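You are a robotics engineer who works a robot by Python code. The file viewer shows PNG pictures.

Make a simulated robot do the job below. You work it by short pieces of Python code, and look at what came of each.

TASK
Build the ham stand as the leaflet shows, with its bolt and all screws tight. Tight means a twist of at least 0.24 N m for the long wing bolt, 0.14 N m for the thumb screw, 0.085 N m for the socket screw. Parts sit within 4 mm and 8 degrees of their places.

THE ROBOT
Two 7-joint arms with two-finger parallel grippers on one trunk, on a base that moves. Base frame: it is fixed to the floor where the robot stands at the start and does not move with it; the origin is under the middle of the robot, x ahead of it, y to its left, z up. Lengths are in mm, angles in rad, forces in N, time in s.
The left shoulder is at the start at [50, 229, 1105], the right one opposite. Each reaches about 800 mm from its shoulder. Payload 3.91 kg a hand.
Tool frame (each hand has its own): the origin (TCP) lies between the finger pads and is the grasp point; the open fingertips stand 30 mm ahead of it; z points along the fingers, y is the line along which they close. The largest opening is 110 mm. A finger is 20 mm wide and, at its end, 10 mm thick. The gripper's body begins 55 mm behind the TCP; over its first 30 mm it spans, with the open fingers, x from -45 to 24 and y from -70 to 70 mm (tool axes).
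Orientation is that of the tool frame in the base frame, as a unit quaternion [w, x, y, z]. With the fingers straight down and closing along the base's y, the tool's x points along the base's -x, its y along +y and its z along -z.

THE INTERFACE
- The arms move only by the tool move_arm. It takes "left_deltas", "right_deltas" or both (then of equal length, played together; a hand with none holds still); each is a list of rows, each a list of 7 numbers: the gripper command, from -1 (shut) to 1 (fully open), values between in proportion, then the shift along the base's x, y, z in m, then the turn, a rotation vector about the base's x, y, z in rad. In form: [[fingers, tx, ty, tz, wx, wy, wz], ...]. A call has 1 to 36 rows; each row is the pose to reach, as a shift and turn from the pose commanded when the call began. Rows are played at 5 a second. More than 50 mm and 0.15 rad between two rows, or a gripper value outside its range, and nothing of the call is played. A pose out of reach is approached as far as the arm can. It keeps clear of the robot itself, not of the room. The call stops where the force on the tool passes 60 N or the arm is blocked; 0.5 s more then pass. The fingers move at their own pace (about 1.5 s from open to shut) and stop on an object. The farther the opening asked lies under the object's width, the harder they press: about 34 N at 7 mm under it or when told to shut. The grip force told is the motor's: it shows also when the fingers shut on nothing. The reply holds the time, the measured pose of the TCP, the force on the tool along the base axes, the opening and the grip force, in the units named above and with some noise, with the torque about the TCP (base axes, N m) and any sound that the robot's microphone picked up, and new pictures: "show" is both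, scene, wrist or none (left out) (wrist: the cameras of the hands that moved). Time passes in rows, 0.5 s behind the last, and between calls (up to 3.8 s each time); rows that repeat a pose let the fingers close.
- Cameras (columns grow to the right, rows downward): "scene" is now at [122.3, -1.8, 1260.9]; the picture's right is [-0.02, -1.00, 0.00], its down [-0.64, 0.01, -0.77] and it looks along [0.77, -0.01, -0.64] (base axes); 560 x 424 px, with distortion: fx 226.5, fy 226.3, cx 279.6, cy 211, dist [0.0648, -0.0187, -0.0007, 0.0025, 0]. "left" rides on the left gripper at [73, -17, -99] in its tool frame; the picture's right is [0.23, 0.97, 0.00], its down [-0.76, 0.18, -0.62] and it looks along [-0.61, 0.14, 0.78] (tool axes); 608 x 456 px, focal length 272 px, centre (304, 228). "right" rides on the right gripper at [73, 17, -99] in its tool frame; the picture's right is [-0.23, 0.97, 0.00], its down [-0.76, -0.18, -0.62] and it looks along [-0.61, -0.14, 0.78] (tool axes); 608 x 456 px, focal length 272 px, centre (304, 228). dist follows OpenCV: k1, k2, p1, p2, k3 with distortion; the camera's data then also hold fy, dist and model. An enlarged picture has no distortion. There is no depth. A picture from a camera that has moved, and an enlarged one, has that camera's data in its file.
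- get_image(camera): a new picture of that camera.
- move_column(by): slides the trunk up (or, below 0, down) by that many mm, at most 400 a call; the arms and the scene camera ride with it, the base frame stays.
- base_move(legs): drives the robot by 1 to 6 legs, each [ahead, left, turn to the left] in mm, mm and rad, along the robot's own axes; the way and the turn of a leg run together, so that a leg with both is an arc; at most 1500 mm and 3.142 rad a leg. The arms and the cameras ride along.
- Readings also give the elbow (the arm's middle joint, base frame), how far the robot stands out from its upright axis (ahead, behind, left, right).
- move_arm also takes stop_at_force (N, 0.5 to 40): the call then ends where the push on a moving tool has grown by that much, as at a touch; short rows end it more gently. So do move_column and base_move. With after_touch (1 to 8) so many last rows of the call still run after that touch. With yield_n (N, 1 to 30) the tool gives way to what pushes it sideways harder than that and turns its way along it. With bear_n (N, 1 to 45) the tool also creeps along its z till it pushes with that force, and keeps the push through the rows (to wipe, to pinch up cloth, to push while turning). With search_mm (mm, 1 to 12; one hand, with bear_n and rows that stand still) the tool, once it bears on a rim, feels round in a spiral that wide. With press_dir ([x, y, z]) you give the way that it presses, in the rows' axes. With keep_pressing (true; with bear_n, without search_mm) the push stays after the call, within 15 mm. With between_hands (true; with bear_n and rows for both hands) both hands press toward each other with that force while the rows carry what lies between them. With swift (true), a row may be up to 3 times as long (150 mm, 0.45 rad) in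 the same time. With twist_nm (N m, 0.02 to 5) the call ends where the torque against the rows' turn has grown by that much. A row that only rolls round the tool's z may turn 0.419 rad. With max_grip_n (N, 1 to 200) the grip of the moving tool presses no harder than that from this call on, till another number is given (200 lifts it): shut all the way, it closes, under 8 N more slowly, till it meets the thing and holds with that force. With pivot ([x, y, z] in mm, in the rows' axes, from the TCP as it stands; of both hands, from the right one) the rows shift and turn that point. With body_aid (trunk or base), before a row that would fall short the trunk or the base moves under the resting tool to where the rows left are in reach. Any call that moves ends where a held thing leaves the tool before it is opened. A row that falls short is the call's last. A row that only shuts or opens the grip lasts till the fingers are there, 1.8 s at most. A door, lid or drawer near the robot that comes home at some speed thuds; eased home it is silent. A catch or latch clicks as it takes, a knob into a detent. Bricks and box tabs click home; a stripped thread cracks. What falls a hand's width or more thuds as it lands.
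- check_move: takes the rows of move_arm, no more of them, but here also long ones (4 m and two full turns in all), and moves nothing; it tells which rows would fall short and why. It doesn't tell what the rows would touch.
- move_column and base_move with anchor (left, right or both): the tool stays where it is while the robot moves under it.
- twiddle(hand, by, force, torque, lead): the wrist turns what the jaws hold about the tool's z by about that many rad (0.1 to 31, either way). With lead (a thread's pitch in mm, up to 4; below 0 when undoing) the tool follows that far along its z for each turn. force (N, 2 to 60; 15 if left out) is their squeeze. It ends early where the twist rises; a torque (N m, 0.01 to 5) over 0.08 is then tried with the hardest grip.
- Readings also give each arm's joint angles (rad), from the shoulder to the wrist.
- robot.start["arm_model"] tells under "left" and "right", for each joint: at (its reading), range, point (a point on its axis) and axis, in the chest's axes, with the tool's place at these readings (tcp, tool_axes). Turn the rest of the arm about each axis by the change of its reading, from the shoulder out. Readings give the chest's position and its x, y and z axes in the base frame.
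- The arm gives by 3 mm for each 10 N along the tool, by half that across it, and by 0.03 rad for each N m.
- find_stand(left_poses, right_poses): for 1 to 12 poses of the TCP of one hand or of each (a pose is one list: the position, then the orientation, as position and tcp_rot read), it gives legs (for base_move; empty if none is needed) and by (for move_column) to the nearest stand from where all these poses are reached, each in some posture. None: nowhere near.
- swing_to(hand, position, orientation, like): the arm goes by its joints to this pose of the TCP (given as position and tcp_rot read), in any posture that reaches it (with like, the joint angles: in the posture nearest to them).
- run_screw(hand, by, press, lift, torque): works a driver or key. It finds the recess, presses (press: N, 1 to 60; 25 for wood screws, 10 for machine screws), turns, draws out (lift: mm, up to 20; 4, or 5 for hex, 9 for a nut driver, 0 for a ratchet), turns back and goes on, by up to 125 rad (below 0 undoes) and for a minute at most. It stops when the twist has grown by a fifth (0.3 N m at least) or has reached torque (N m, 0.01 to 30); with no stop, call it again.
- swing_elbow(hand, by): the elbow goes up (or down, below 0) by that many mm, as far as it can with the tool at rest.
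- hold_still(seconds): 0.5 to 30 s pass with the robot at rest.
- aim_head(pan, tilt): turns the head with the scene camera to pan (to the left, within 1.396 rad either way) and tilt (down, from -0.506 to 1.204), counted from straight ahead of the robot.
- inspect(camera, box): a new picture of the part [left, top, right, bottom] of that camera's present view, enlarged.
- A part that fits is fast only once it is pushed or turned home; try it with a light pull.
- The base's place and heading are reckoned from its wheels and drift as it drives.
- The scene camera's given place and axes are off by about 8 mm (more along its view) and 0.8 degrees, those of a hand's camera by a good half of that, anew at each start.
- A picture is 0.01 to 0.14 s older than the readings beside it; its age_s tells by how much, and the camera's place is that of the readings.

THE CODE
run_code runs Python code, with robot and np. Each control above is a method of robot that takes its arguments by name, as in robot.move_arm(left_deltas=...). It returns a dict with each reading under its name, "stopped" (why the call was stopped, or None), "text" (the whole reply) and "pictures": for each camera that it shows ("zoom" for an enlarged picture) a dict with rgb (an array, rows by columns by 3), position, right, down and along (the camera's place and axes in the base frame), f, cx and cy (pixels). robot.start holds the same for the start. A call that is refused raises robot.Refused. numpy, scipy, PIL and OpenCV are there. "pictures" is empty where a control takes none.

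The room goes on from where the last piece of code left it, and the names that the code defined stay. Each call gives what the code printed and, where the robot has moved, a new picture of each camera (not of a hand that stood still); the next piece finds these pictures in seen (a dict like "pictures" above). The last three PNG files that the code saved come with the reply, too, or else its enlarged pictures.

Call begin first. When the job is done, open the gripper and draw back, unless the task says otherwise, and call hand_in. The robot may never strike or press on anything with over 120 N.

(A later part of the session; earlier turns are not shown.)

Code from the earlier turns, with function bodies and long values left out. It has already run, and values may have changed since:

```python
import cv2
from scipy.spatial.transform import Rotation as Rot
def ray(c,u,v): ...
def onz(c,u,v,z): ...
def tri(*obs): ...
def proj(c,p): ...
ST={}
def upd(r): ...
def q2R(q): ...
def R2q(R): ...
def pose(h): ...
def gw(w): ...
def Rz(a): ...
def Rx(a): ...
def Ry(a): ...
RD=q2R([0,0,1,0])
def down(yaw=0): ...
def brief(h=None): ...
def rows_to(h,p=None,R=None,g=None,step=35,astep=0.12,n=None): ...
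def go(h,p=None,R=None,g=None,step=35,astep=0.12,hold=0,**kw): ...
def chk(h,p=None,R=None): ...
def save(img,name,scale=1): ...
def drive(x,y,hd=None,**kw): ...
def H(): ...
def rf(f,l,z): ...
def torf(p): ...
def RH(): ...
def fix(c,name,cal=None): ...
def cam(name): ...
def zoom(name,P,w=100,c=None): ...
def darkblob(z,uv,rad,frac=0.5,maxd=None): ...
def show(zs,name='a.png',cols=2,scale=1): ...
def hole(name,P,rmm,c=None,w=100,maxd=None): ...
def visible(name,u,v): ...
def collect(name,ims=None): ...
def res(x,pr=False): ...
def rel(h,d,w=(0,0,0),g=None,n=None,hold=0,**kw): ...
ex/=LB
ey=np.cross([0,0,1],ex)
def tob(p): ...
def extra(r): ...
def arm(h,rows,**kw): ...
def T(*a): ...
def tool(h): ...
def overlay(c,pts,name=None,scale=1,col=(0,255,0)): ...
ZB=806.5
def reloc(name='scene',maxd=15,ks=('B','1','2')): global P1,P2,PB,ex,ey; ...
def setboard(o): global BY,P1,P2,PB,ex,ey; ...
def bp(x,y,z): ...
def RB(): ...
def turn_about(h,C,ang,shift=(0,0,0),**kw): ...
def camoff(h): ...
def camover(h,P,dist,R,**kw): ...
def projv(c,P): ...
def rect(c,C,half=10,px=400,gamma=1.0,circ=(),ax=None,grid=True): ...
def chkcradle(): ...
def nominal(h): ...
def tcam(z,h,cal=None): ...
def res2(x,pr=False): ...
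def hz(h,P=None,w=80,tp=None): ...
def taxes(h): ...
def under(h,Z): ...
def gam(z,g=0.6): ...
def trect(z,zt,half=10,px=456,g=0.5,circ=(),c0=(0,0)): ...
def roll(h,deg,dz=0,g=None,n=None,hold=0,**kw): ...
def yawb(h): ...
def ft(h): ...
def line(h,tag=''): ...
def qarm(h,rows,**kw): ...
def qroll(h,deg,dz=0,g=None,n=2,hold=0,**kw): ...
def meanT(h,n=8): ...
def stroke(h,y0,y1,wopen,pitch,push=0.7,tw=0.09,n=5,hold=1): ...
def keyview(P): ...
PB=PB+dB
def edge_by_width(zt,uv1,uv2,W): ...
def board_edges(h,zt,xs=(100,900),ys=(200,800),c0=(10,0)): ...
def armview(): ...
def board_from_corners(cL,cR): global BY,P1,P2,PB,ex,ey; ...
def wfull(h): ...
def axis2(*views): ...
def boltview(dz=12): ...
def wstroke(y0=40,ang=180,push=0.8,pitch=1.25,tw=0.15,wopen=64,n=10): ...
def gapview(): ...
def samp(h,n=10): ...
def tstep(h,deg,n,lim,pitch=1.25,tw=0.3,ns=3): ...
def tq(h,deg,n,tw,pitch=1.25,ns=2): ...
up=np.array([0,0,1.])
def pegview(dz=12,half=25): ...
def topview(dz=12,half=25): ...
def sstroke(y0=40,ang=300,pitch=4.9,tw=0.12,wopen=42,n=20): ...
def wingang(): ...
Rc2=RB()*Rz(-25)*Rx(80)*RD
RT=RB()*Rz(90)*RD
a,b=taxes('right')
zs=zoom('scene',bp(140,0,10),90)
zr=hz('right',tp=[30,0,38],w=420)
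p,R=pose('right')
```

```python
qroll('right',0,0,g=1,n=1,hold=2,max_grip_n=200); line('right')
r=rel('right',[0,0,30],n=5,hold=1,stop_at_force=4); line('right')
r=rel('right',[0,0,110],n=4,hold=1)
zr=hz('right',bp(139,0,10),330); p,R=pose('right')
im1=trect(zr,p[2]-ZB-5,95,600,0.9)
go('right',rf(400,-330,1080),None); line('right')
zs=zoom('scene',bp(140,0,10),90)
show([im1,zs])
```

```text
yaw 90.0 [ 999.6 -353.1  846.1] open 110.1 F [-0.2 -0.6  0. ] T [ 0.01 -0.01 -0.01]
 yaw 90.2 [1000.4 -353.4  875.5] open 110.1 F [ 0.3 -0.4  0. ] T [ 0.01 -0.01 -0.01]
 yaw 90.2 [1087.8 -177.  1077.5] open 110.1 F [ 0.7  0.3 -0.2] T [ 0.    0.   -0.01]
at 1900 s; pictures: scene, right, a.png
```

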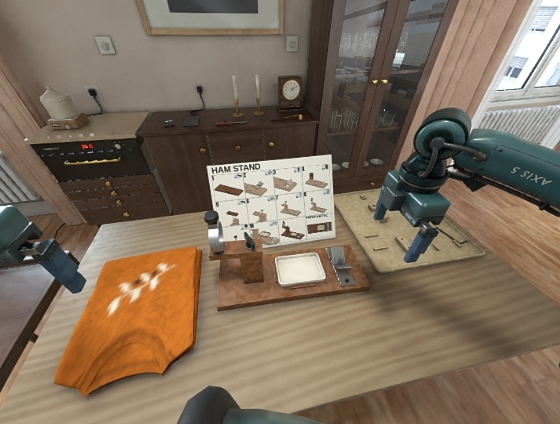

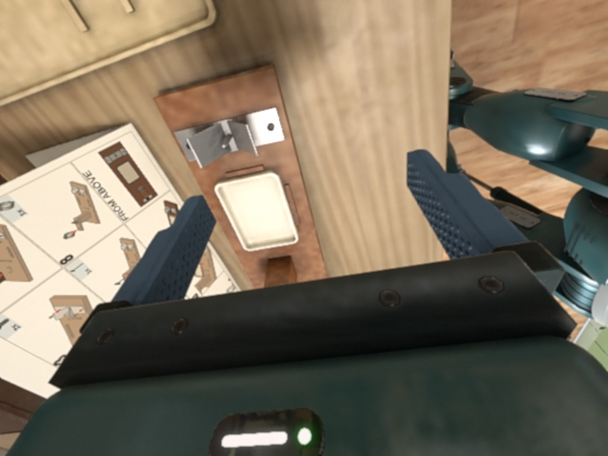

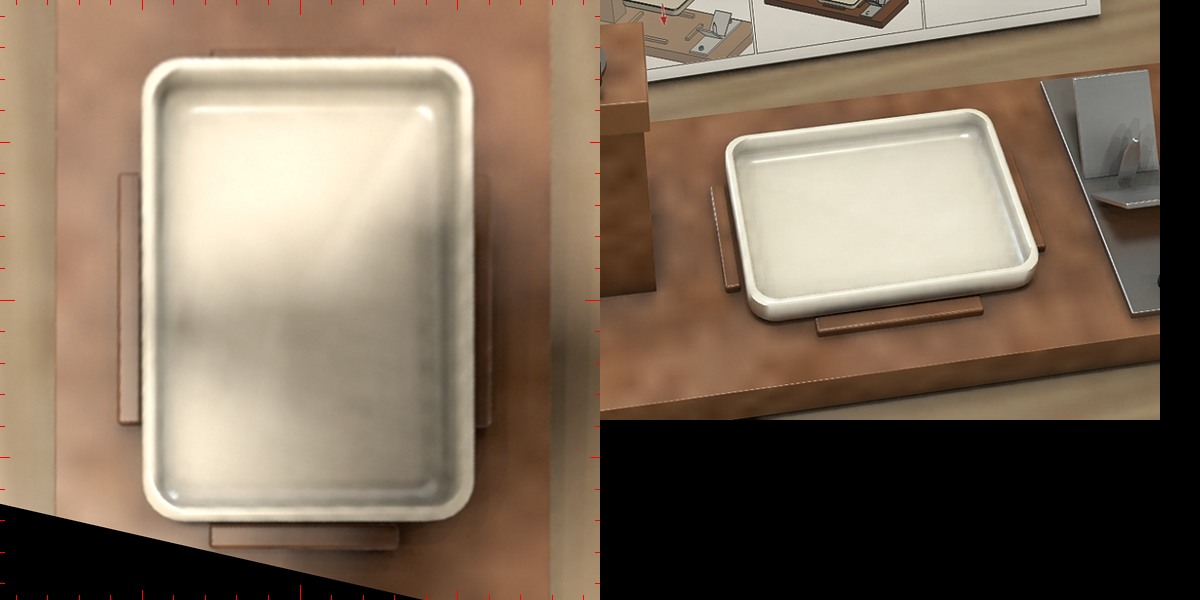

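```python
z1=zoom('scene',(305,229),62); z2=zoom('scene',(285,262),190)
z3=zoom('scene',bp(270,0,15),60); z4=zoom('scene',bp(-45,0,190),80)
show([z1,z2,z3,z4])
```

```text
at 1900 s; pictures: a.png
```

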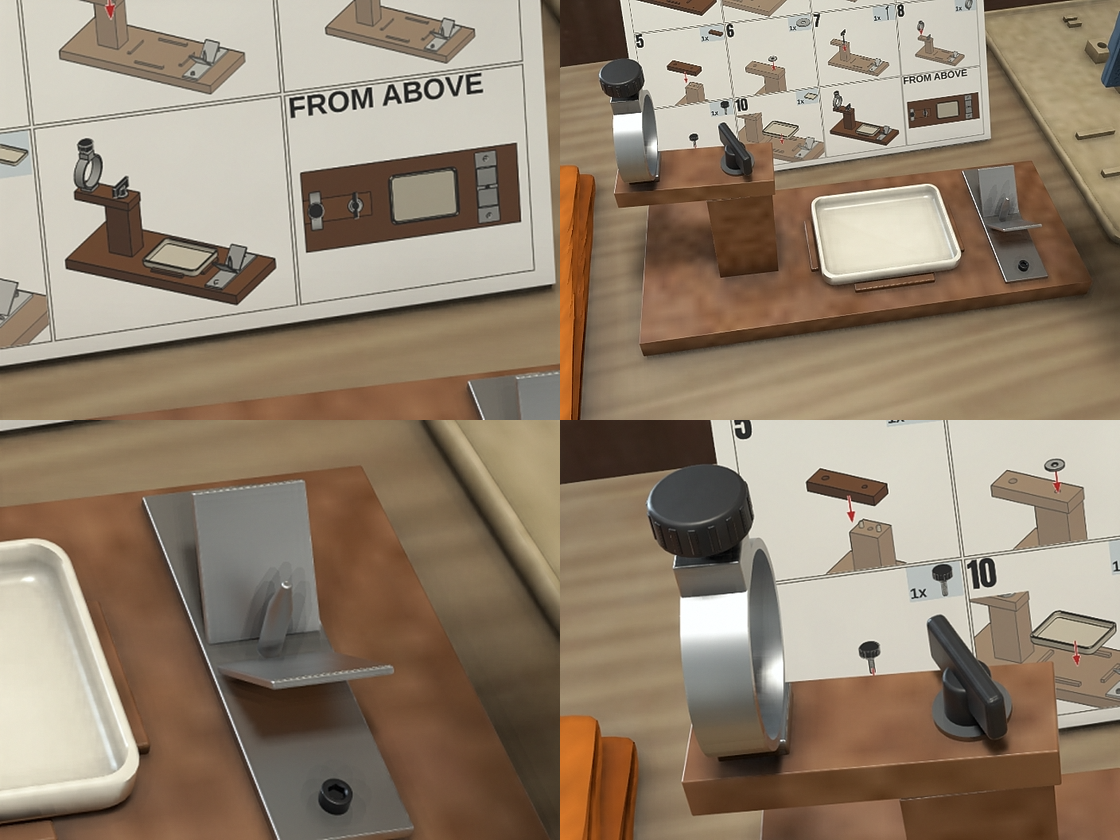

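```python
go('right',rf(430,-250,1170),RT)
go('right',bp(-43,17,1160-ZB),RT,hold=1); line('right')
zr=hz('right',bp(-45,0,141),330)
print(tob(zr['position']))
show([rect(zr,bp(-45,0,0),100,600,0.8),rect(zr,bp(-45,0,948-ZB),75,600,0.8,circ=[(-36,0,16)]),rect(zr,bp(-81,0,1064.5-ZB),30,600,0.6,circ=[(0,0,15.5)])])
```

```text
yaw 90.0 [1007.7 -534.1 1160.5] open 110.1 F [ 0.5 -0.7  0.4] T [ 0.02  0.03 -0.02]
[ 33.894   0.568 454.48 ]
at 1903 s; pictures: scene, right, a.png
```

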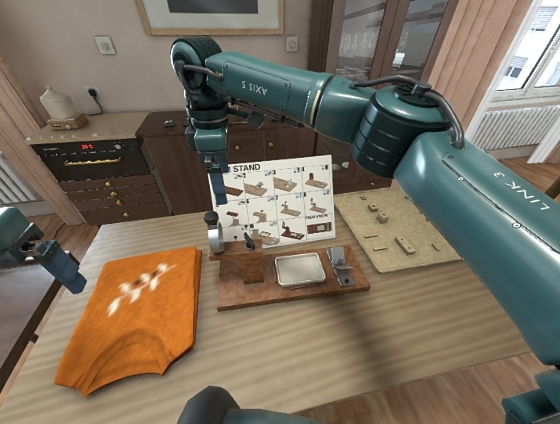

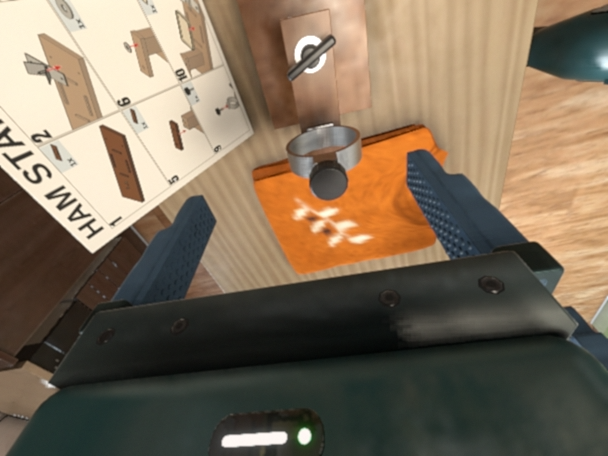

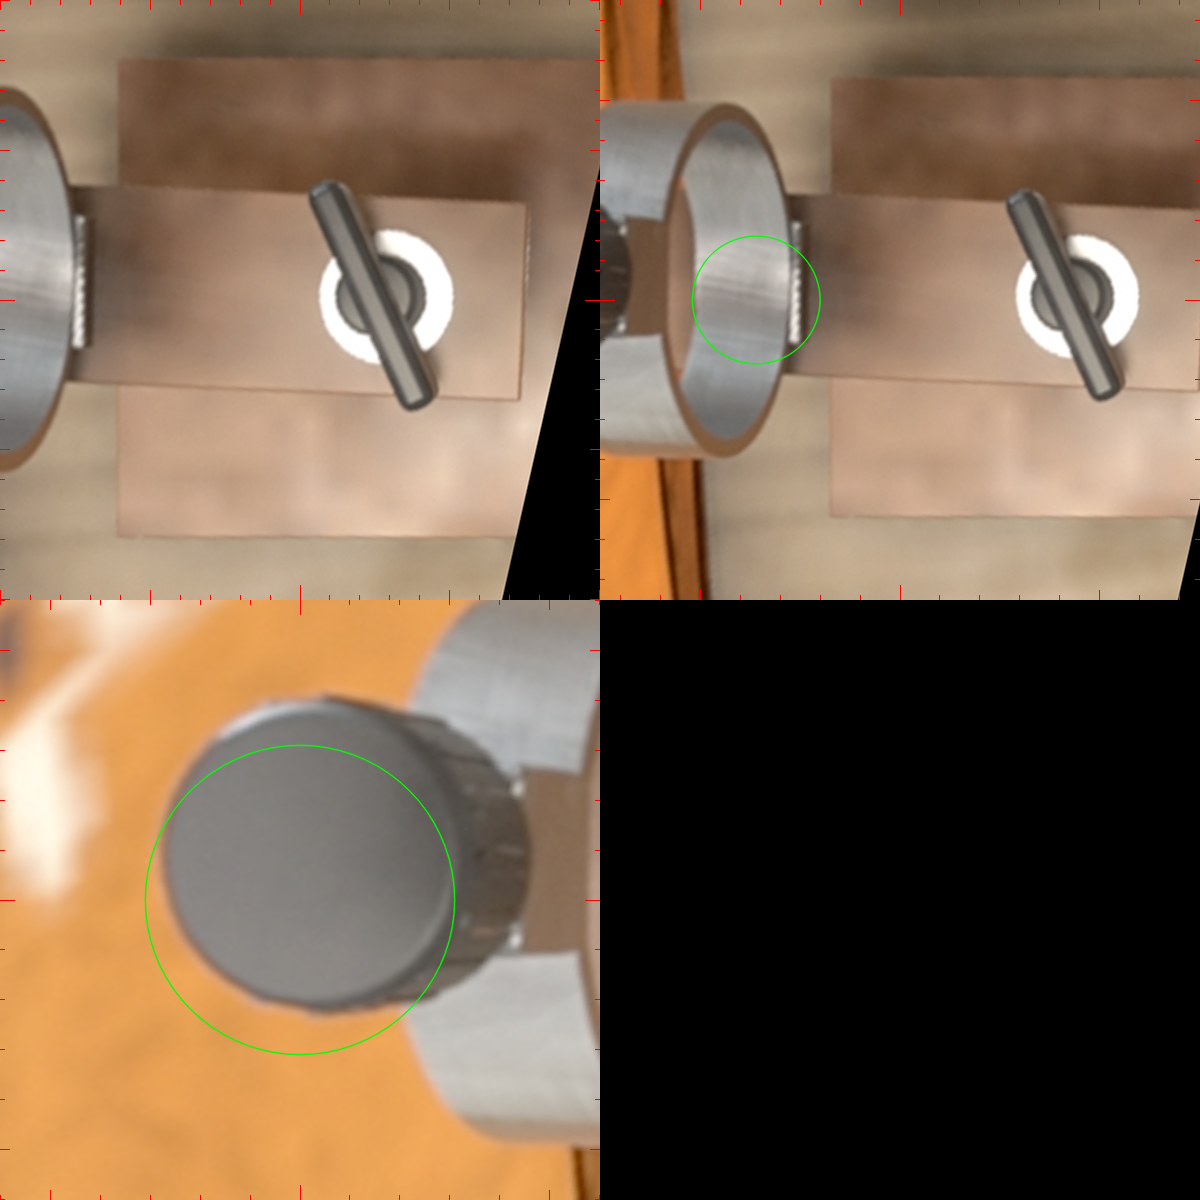

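```python
def Rcols(x,z):
    z=z/np.linalg.norm(z); x=x-(x@z)*z; x/=np.linalg.norm(x); return Rot.from_matrix(np.array([x,np.cross(z,x),z]).T)
Rarm=Rot.from_rotvec([0,0,np.radians(-2.4)])*Rcols(up.copy(),ex*np.cos(np.radians(10))-up*np.sin(np.radians(10)))
go('left',bp(-290,-20,300),RB()*RD,g=gw(75))
go('left',bp(-250,5,230),RB()*Rx(-72)*RD)
chk('left',bp(-200,6,150),Rarm)
go('left',bp(-220,7,190),Rarm)
chk('left',bp(-92,3.5,134),Rarm)
go('left',bp(-160,6.5,146),Rarm,hold=1); print(tob(pose('left')[0]),ST['left_joint angles'],ST['left_elbow'])
zl=hz('left',bp(-100,4,135),260); zs=zoom('scene',bp(-120,0,140),110); zr=hz('right',bp(-90,0,141),330)
show([zl,zs,rect(zr,bp(-90,0,948-ZB),90,456,0.8)])
```

```text
every row is in reach
every row is in reach
[-160.345    8.13   145.2  ] [0.757, 0.241, -0.234, 0.738, -1.426, 1.681, -1.686] [1339.2, -764.0, 1035.5]
at 1913 s; pictures: scene, left, a.png
```

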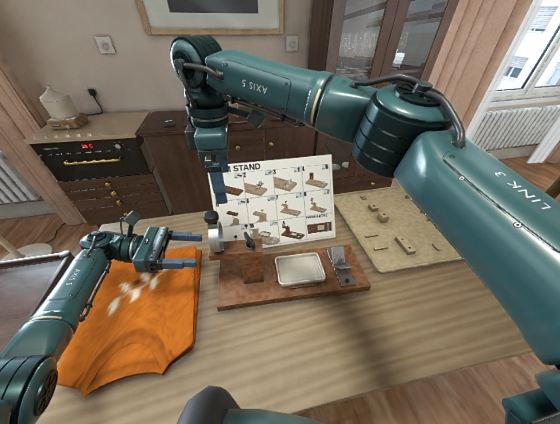

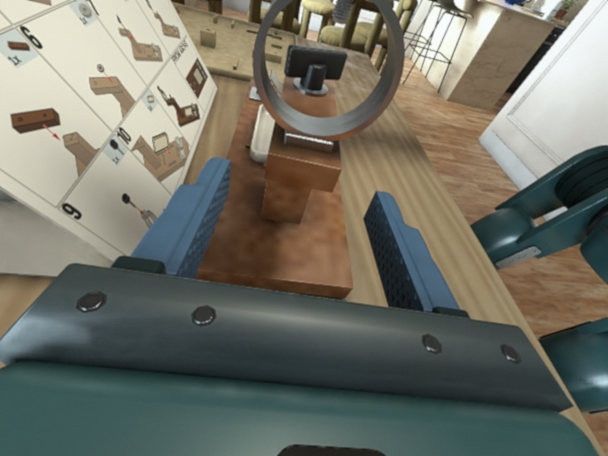

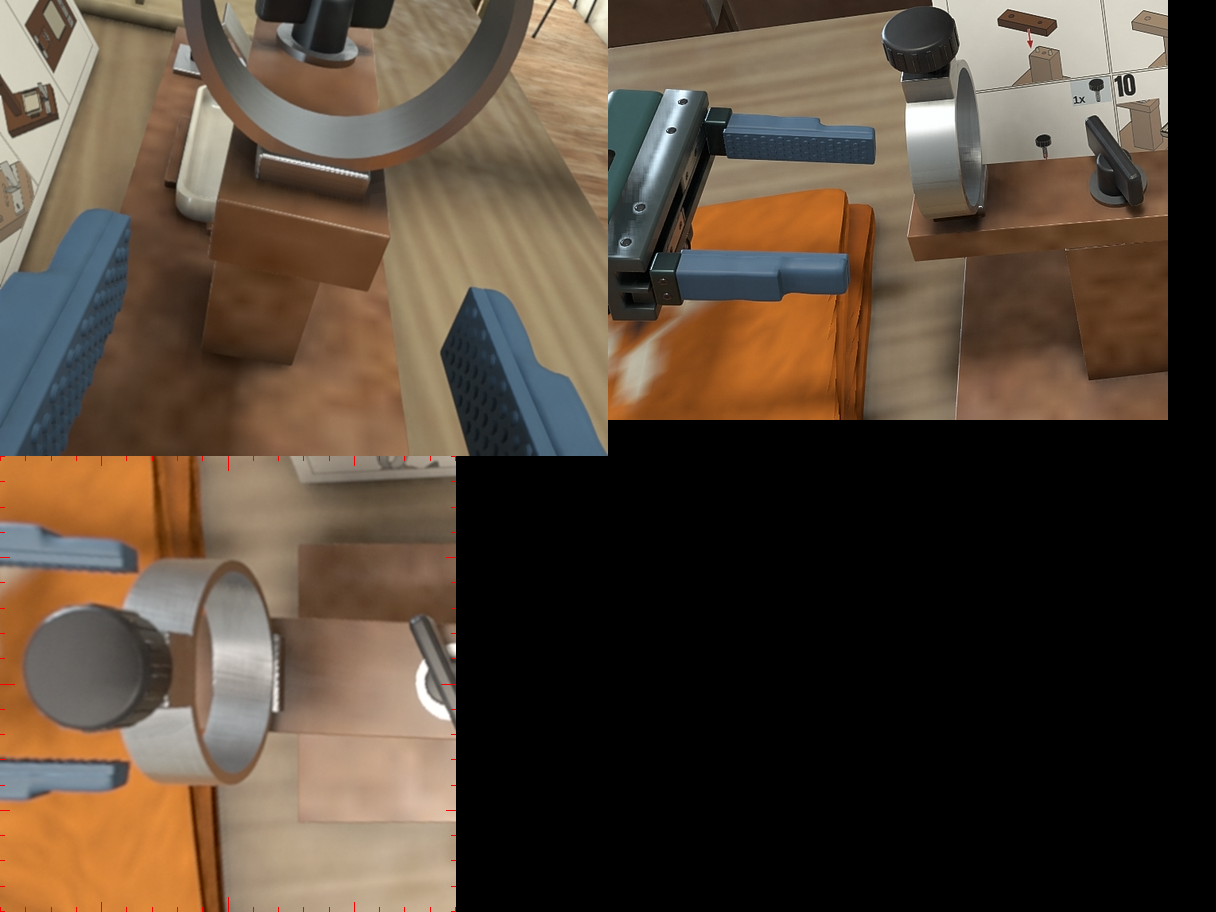

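```python
p,R=pose('left'); r=rel('left',68*R.apply([0,0,1]),n=10,hold=1,stop_at_force=4); line('left'); print(tob(pose('left')[0]))
qroll('left',0,0,g=gw(52),n=1,hold=1)
zl=hz('left',tp=[0,0,10],w=300); zs=zoom('scene',bp(-90,0,140),70); zr=hz('right',bp(-45,0,141),330)
show([zl,zs,rect(zr,bp(-45,0,948-ZB),90,456,0.8)])
```

```text
yaw 87.6 [1027.3 -583.   939.5] open 75.1 F [ 0.3 -0.3 -0.2] T [ 0.04 -0.03  0.  ]
[-92.854   4.917 133.   ]
at 1917 s; pictures: scene, left, a.png
```

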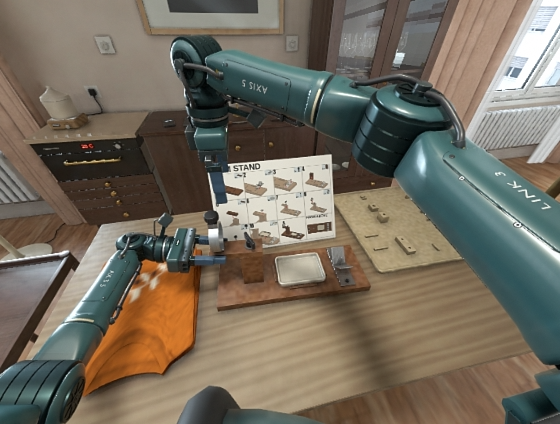

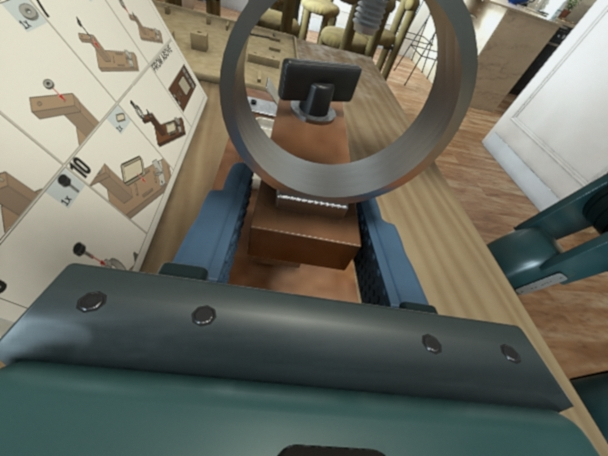

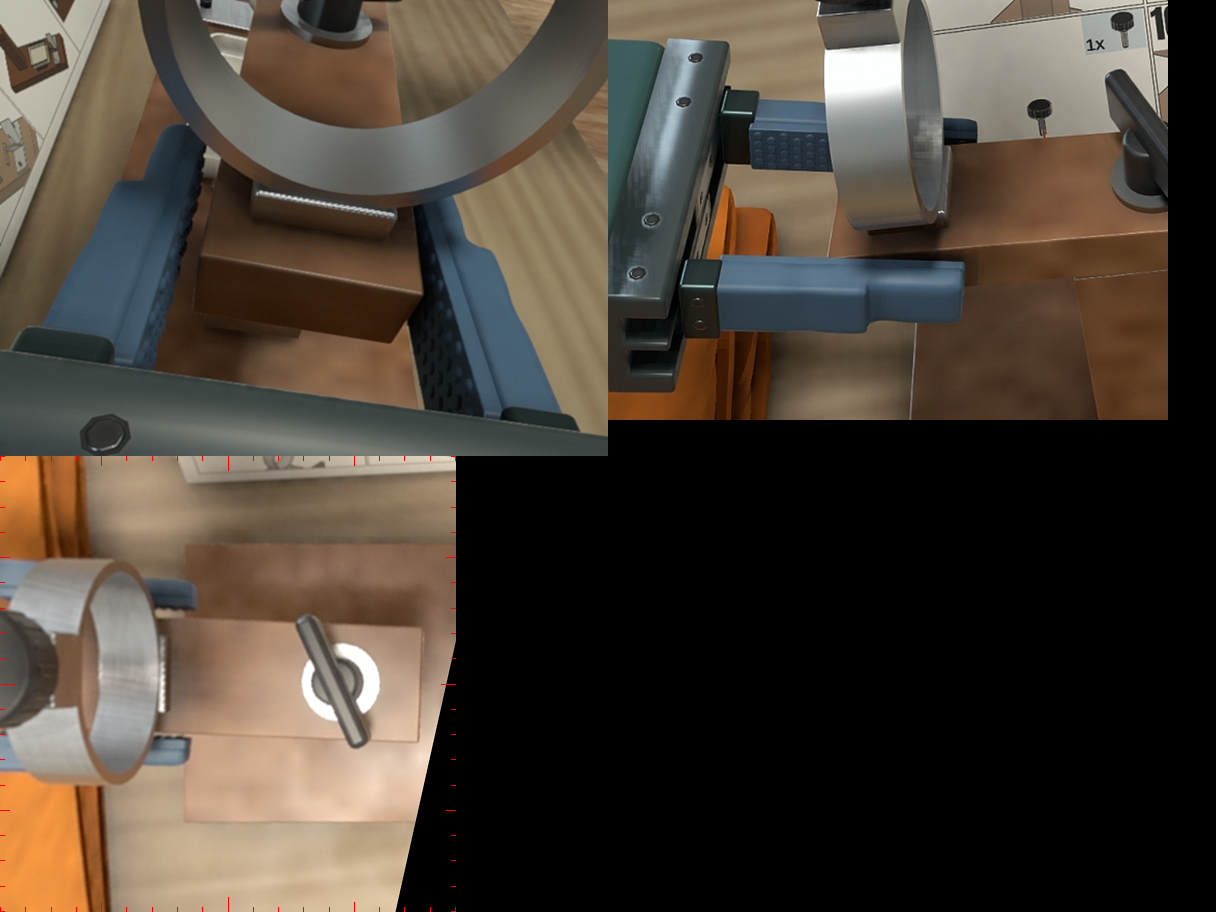

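```python
def edge_y(z,x,y0,zz,w=6,dx=4):
    ys=np.arange(y0-w,y0+w,0.05); xs=np.linspace(x-dx,x+dx,17)
    P=PB+xs[:,None,None]*ex+ys[None,:,None]*ey+np.array([0,0,zz-ZB])
    u,v=projv(z,P); im=cv2.remap(z['rgb'].astype(np.float32),u.astype(np.float32),v.astype(np.float32),cv2.INTER_CUBIC).mean(0)
    from scipy.ndimage import gaussian_filter1d as gf
    g=np.linalg.norm(gf(im,10,axis=0,order=1),axis=1); k=np.argmax(g[20:-20])+20; return ys[k]
def armmeas():
    z=hz('right',bp(-25,0,141),170)
    a1=(edge_y(z,-50,25,948),edge_y(z,-50,-20,948)); a2=(edge_y(z,22,23,948,dx=2),edge_y(z,22,-22,948,dx=2))
    b1=(edge_y(z,-95,80,ZB),edge_y(z,-95,-80,ZB)); b2=(edge_y(z,20,80,ZB),edge_y(z,20,-80,ZB))
    print('arm',np.round(a1,2),np.round(a2,2),'ang %.2f'%np.degrees((np.mean(a2)-np.mean(a1))/72),'board',np.round(b1,2),np.round(b2,2)); return z
z=armmeas()
rel('left',-1.1*ey,n=1,hold=1)
qroll('left',0,0,g=-1,n=1,hold=3,max_grip_n=200); line('left')
def wr(n=3):
    m,s=meanT('left',n); p,_=pose('left'); Mb=m[5]+np.cross((p-PB)/1000,m[:3])[2]
    print('F ex,ey,z',np.round([m[:3]@ex,m[:3]@ey,m[2]],1),'T',m[3:].round(2),'M about bolt %.2f'%Mb); return m
wr(); z=armmeas()
def swing(deg,extra_y=0):
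    p,_=pose('left'); d=p-PB; d[2]=0; sh=Rot.from_rotvec([0,0,np.radians(deg)]).apply(d)-d
    return rel('left',sh+extra_y*ey,w=[0,0,np.radians(deg)],n=2,hold=1)
swing(0.5); wr(); z=armmeas()
show([rect(z,bp(-25,0,948-ZB),70,560,0.8)])
```

```text
arm [ 25.6  -20.55] [ 22.65 -22.4 ] ang -1.91 board [ 79.4 -79.3] [ 80.05 -85.  ]
 yaw 87.7 [1028.1 -583.2  939.6] open 45.8 F [-0.6 -0.1  0. ] T [-0.02  0.    0.02]
F ex,ey,z [-0.3 -0.2  0.5] T [ 0.01 -0.01  0.02] M about bolt 0.04
arm [ 25.55 -20.55] [ 22.6  -22.35] ang -1.89 board [ 79.65 -79.35] [ 80.1 -85. ]
F ex,ey,z [0.8 2.6 0.1] T [-0.   -0.02 -0.14] M about bolt -0.38
arm [ 25.3  -20.75] [ 22.7  -22.15] ang -1.59 board [ 79.35 -79.  ] [ 80.1 -85. ]
at 1923 s; pictures: scene, left, a.png
```

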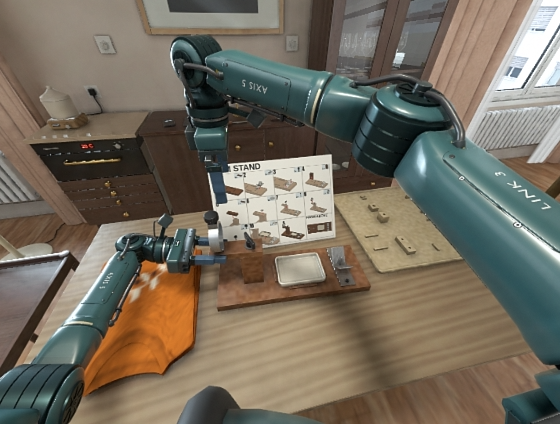

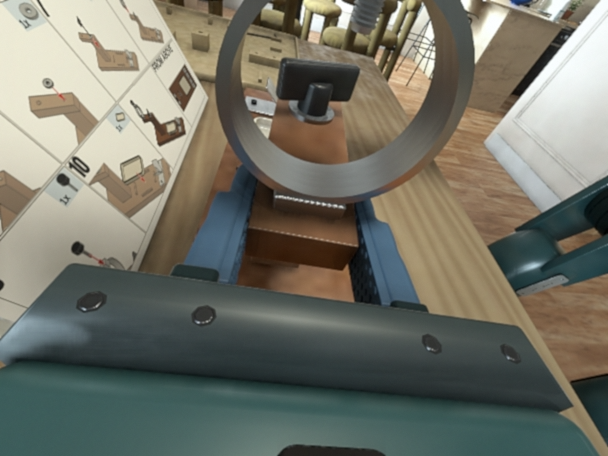

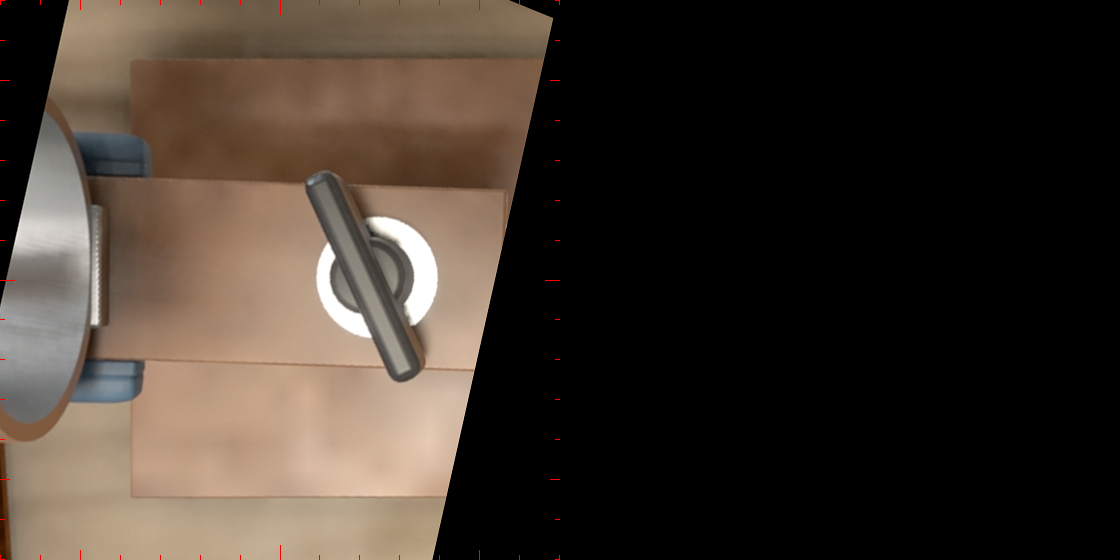

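```python
def armmeas():
    z=hz('right',bp(-20,0,141),210)
    a1=(edge_y(z,-50,24,948,w=4),edge_y(z,-50,-21,948,w=4)); a2=(edge_y(z,22,23,948,dx=2,w=4),edge_y(z,22,-22,948,dx=2,w=4))
    b1=(edge_y(z,-95,80,ZB,w=4),edge_y(z,-95,-80,ZB,w=4)); b2=(edge_y(z,10,80,ZB,w=4),edge_y(z,10,-80,ZB,w=4))
    an=np.degrees((np.mean(a2)-np.mean(a1))/72); bn=np.degrees((np.mean(b2)-np.mean(b1))/105)
    print('arm',np.round(a1,2),np.round(a2,2),'ang %.2f'%an,'board',np.round(b1,2),np.round(b2,2),'ang %.2f'%bn); return z,an-bn
z,an=armmeas()
for i in range(5):
    swing(0.4); m=wr(6); z,an=armmeas()
    if np.linalg.norm(m[:2])>7 or an>-0.2: break
show([rect(z,bp(-25,0,948-ZB),70,560,0.8)])
```

```text
arm [ 25.3  -20.65] [ 22.75 -22.05] ang -1.57 board [ 79.7 -80.2] [ 79.95 -78.95] ang 0.41
F ex,ey,z [0.4 2.  0.2] T [ 0.01  0.02 -0.06] M about bolt -0.25
arm [ 24.2 -21.9] [ 22.4  -22.55] ang -0.97 board [ 79.1 -79.7] [ 79.4  -79.75] ang 0.07
F ex,ey,z [-0.1  0.8 -0.3] T [ 0.    0.   -0.18] M about bolt -0.25
arm [ 23.9 -22.2] [ 22.5 -22.5] ang -0.68 board [ 79.1  -79.75] [ 79.35 -79.8 ] ang 0.05
F ex,ey,z [-0.3 -0.2 -0.4] T [-0.    0.   -0.08] M about bolt -0.06
arm [ 23.9  -22.25] [ 22.55 -22.4 ] ang -0.60 board [ 79.1  -79.75] [ 79.35 -79.8 ] ang 0.05
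F ex,ey,z [ 0.4  2.9 -0.1] T [ 0.01 -0.01 -0.13] M about bolt -0.39
arm [ 23.25 -22.85] [ 22.75 -22.2 ] ang 0.06 board [ 79.05 -79.7 ] [ 79.45 -79.75] ang 0.10
at 1938 s; pictures: scene, a.png
```

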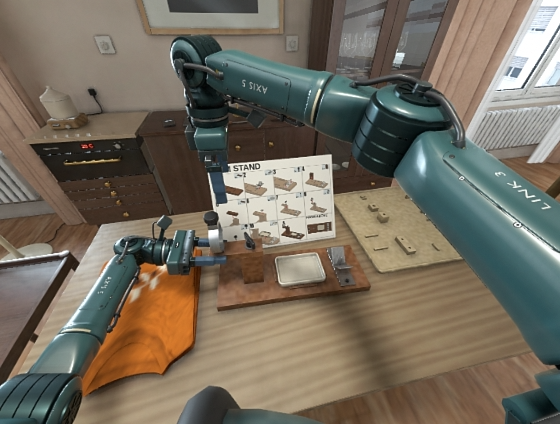

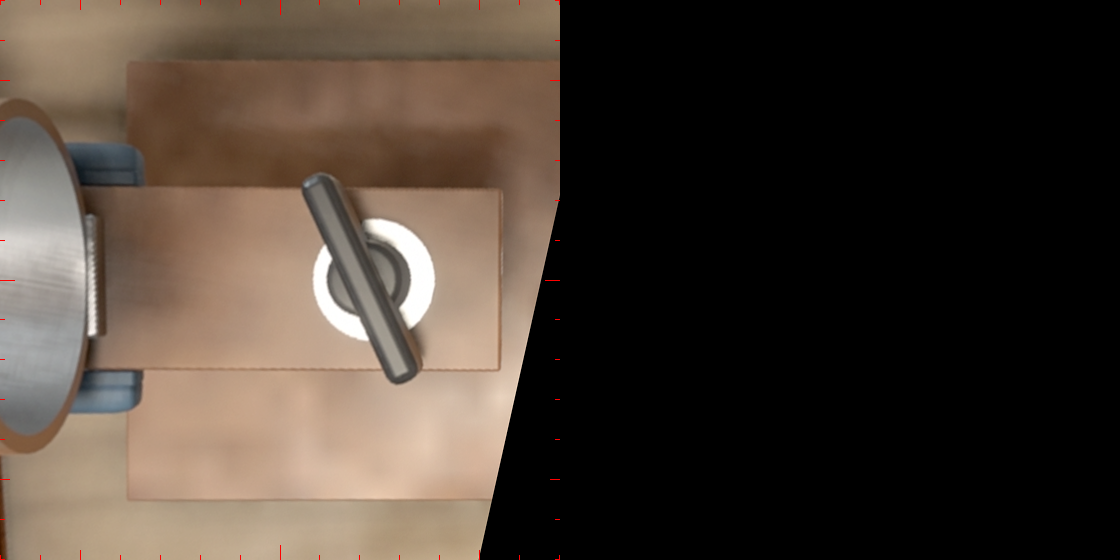

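```python
def Mb():
    F,Tq=ft('left'); p,_=pose('left'); return round(float(Tq[2]+np.cross((p-PB)/1000,F)[2]),2)
def nudge(deg):
    p,_=pose('left'); d=p-PB; d[2]=0; sh=Rot.from_rotvec([0,0,np.radians(deg)]).apply(d)-d
    rel('left',sh,w=[0,0,np.radians(deg)],n=1); v=[Mb()]
    for k in range(8): upd(robot.hold_still(seconds=0.5)); v.append(Mb())
    print(deg,v); return armmeas()
print(Mb())
z,an=nudge(-0.9)
z,an=nudge(0.9)
show([rect(z,bp(-25,0,948-ZB),70,560,0.8)])
```

```text
-0.23
-0.9 [0.44, 0.32, 0.27, 0.4, 0.21, 0.19, 0.18, 0.15, 0.09]
arm [ 24.05 -21.95] [ 23.  -21.9] ang -0.40 board [ 79.45 -79.2 ] [ 79.75 -79.25] ang 0.07
0.9 [-0.67, -0.49, -0.35, -0.29, -0.29, -0.29, -0.15, -0.14, -0.1]
arm [ 21.9 -24. ] [ 21.45 -23.3 ] ang 0.10 board [ 77.65 -82.  ] [ 78.  -80.8] ang 0.42
at 1947 s; pictures: scene, a.png
```

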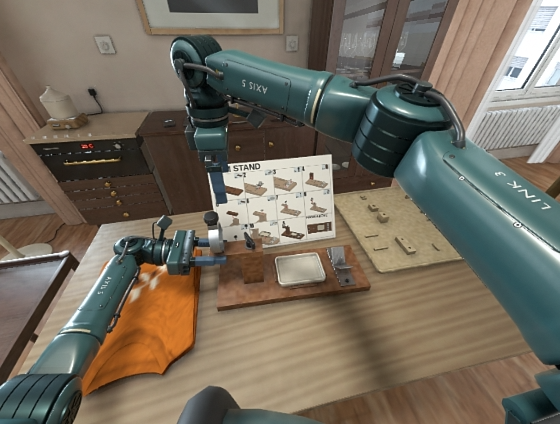

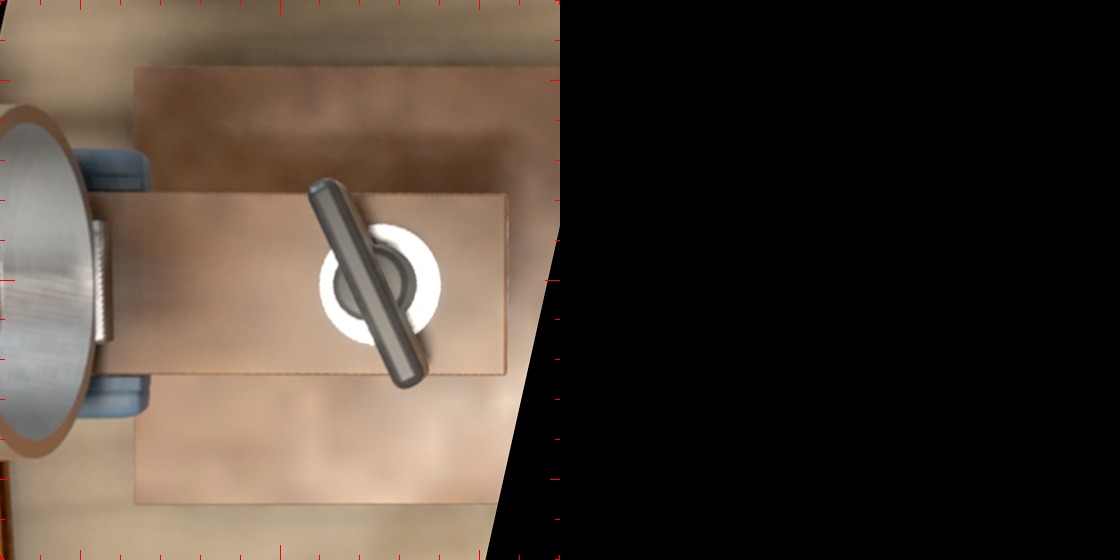

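```python
go('right',bp(20,0,1170-ZB),RT)
y=yawb('right'); roll('right',204,n=18); line('right')
go('right',bp(-1,0,1060-ZB),RB()*Rz(-66)*RD,g=gw(64)); 
r=go('right',bp(-1,0,1020-ZB),RB()*Rz(-66)*RD,step=10,hold=1,stop_at_force=3); line('right'); print(ST['right_joint angles'])
zr=hz('right',tp=[0,0,42],w=130); p,R=pose('right'); zs=zoom('scene',bp(-45,0,240),100)
show([trect(zr,p[2]-977.0,40,480,0.5),zs]); wr(2)
```

```text
yaw -65.9 [1015.9 -471.4 1170.2] open 110.1 F [ 0.8 -0.1  0. ] T [-0.02  0.01  0.01]
 yaw -66.1 [1018.8 -491.9 1020.4] open 64.4 F [-0.5  0.1  0. ] T [-0.01  0.02 -0.01]
[1.482, 0.22, -1.527, 1.237, -1.662, 1.567, -0.906]
F ex,ey,z [0.1 0.5 0.1] T [0.03 0.02 0.07] M about bolt 0.02
at 1956 s; pictures: scene, right, a.png
```

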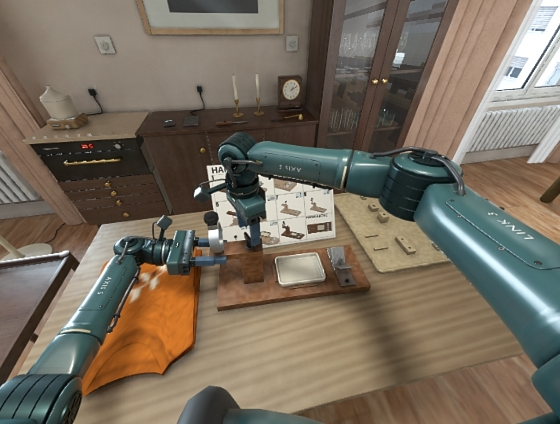

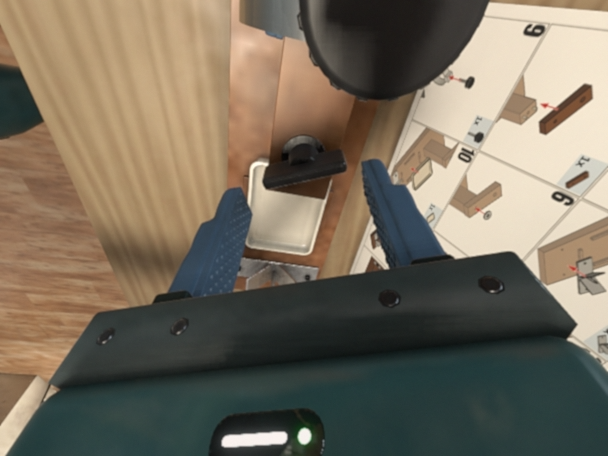

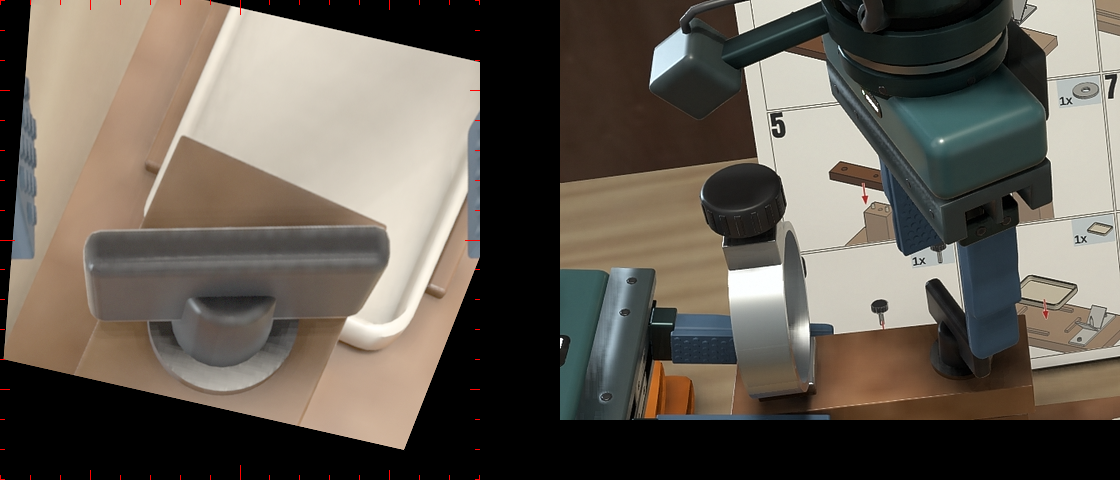

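```python
a,b=taxes('right'); rel('right',-0.4*a-1.4*b,w=[0,0,np.radians(0.8)],n=1)
r=rel('right',[0,0,-23],n=5,hold=1,stop_at_force=3); line('right')
qroll('right',0,0,g=-1,n=1,hold=3); line('right'); wr(3)
def both(deg,n,ns=6,tw=0.9):
    r=qroll('right',deg,1.25*deg/360,n=n,hold=0,twist_nm=tw); v=[(float(ft('right')[1][2]),Mb())]
    for k in range(ns): upd(robot.hold_still(seconds=0.5)); v.append((float(ft('right')[1][2]),Mb()))
    print(round(yawb('right'),1),v,r['stopped'],[l for l in extra(r) if 'joints allow' not in l and 'stopped in' not in l]); return r,v
r,v=both(24,30,ns=10)
r,v=both(-24,30,ns=10)
```

```text
yaw -65.7 [1020.3 -491.4  996.2] open 64.4 F [-0.2  0.   0.5] T [0.01 0.   0.  ]
 yaw -65.7 [1019.8 -491.6  996.1] open 51.2 F [ 0.5 -0.3  0.4] T [ 0.   -0.06 -0.01]
F ex,ey,z [0.9 0.2 0.2] T [-0.03  0.01  0.04] M about bolt 0.03
-41.5 [(-0.31, 0.38), (-0.16, 0.27), (-0.08, 0.23), (-0.03, 0.16), (-0.05, 0.1), (-0.07, 0.14), (-0.04, 0.1), (-0.03, 0.02), (-0.04, 0.07), (-0.02, 0.02), (-0.06, 0.02)] None []
-65.4 [(0.64, -0.34), (0.41, -0.42), (0.21, -0.26), (0.23, -0.13), (0.21, -0.27), (0.05, -0.19), (0.02, -0.04), (0.12, 0.08), (0.2, -0.17), (0.03, -0.03), (0.11, 0.03)] None []
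at 1992 s; pictures: scene, right
```

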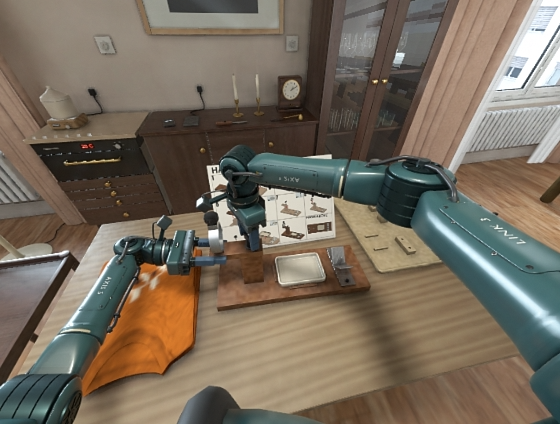

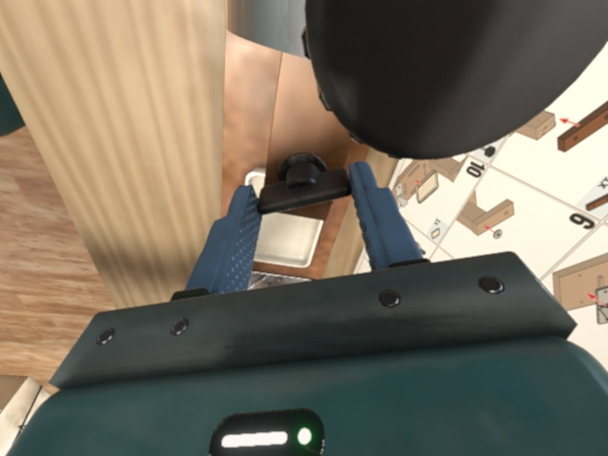

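```python
qroll('right',0,0,g=gw(64),n=1,hold=1)
r=rel('right',[0,0,60],n=4,stop_at_force=5); r=rel('right',[0,0,60],n=2)
go('right',bp(130,-70,330),RB()*RD)
def camat(h,Cw,R):
    t=tcam(dict(f=272.,cx=304.,cy=228.),h); return np.array(Cw)-R.apply(t['position'])
Rg=RB()*Rz(-10)*Rx(88)*RD
pg=camat('right',bp(150,-85,951-ZB),Rg); print(tob(pg), tob(pg+Rg.apply([0,0,30])))
for v in ([0,55,30],[0,-55,30],[24,70,-55],[-45,-70,-55],[-45,70,-55]): print(tob(pg+Rg.apply(v)))
```

```text
[ 64.909   6.754 123.267] [ 35.383  11.96  122.22 ]
[ 33.493  12.293 177.186]
[37.273 11.627 67.253]
[112.467 -26.002 195.144]
[129.261  41.101  55.229]
[124.449  41.949 195.144]
at 1999 s; pictures: scene, right
```

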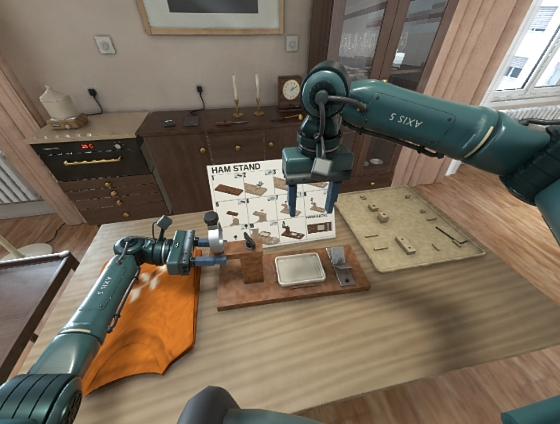

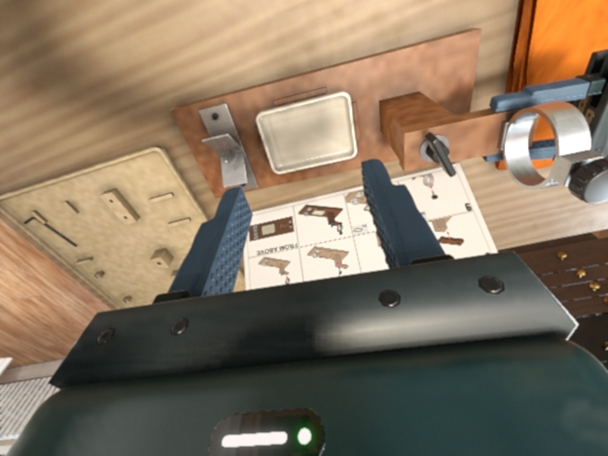

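```python
go('right',bp(150,-70,250),Rc2,g=gw(70))
go('right',bp(95,-45,150),Rc2)
cz=wfull('right')['position']; print(tob(cz),cz[2])
r=rel('right',[0,0,951.5-cz[2]],n=5,hold=2,stop_at_force=4); cz=wfull('right')['position']; print(tob(cz),cz[2])
d=cz-PB; d[2]=0; d/=np.linalg.norm(d); hax=np.cross(up,d)
zg1=hz('right',bp(0,0,146),70)
r=rel('right',[0,0,-23],n=4,hold=2,stop_at_force=4); print(wfull('right')['position'][2])
zg2=hz('right',bp(15,-15,121),90)
show([rect(zg1,bp(0,0,148),22,660,0.6,ax=(hax,up)),rect(zg2,bp(15,-15,121),28,660,0.7,ax=(hax,up))])
```

```text
[ 148.955 -155.549  185.315] 991.814612712706
[ 149.443 -154.203  145.315] 951.814612712706
927.8865711829449
at 2007 s; pictures: scene, right, a.png
```

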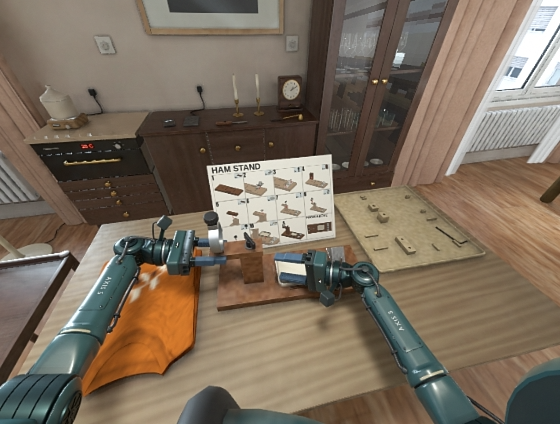

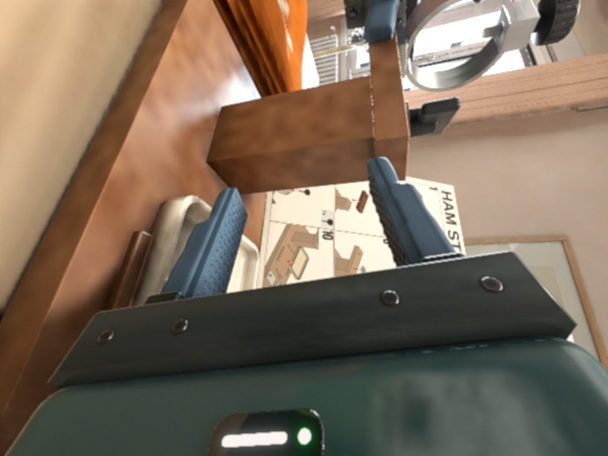

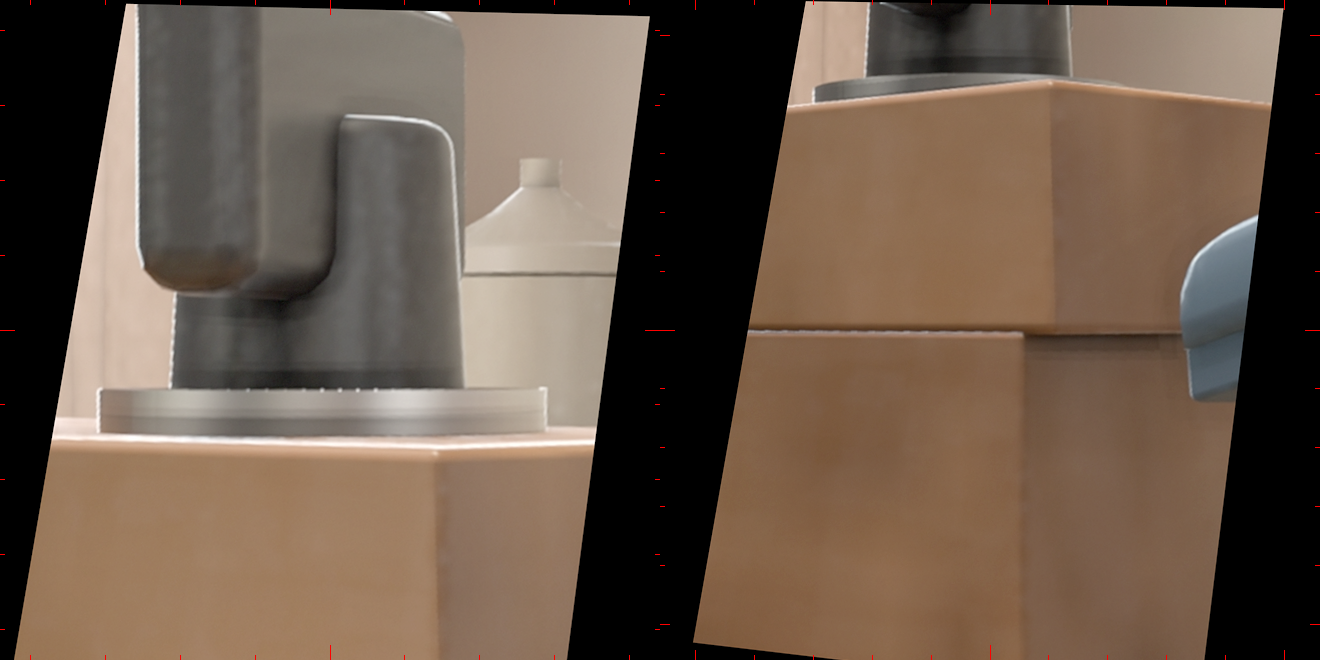

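```python
rel('right',[0,0,70],n=3)
go('right',bp(170,-80,270),Rc2)
go('right',bp(270,0,200),RB()*RD,g=gw(66))
wr(3)
qroll('left',0,0,g=gw(75),n=1,hold=1)
p,R=pose('left'); r=rel('left',-80*R.apply([0,0,1]),n=8,stop_at_force=4)
go('left',bp(-240,-10,260),Rarm)
go('right',bp(270,0,115),RB()*RD,hold=1); line('right')
zr=hz('right',bp(270,0,20),300); p,R=pose('right'); zs=zoom('scene',bp(270,0,30),80)
show([trect(zr,p[2]-ZB-3,85,560,0.8),zs])
```

```text
F ex,ey,z [0.  0.6 0.2] T [0.01 0.03 0.04] M about bolt -0.02
 yaw 0.1 [ 984.5 -224.5  919.8] open 65.9 F [0.2 0.4 0.5] T [0.02 0.01 0.01]
at 2021 s; pictures: scene, right, left, a.png
```

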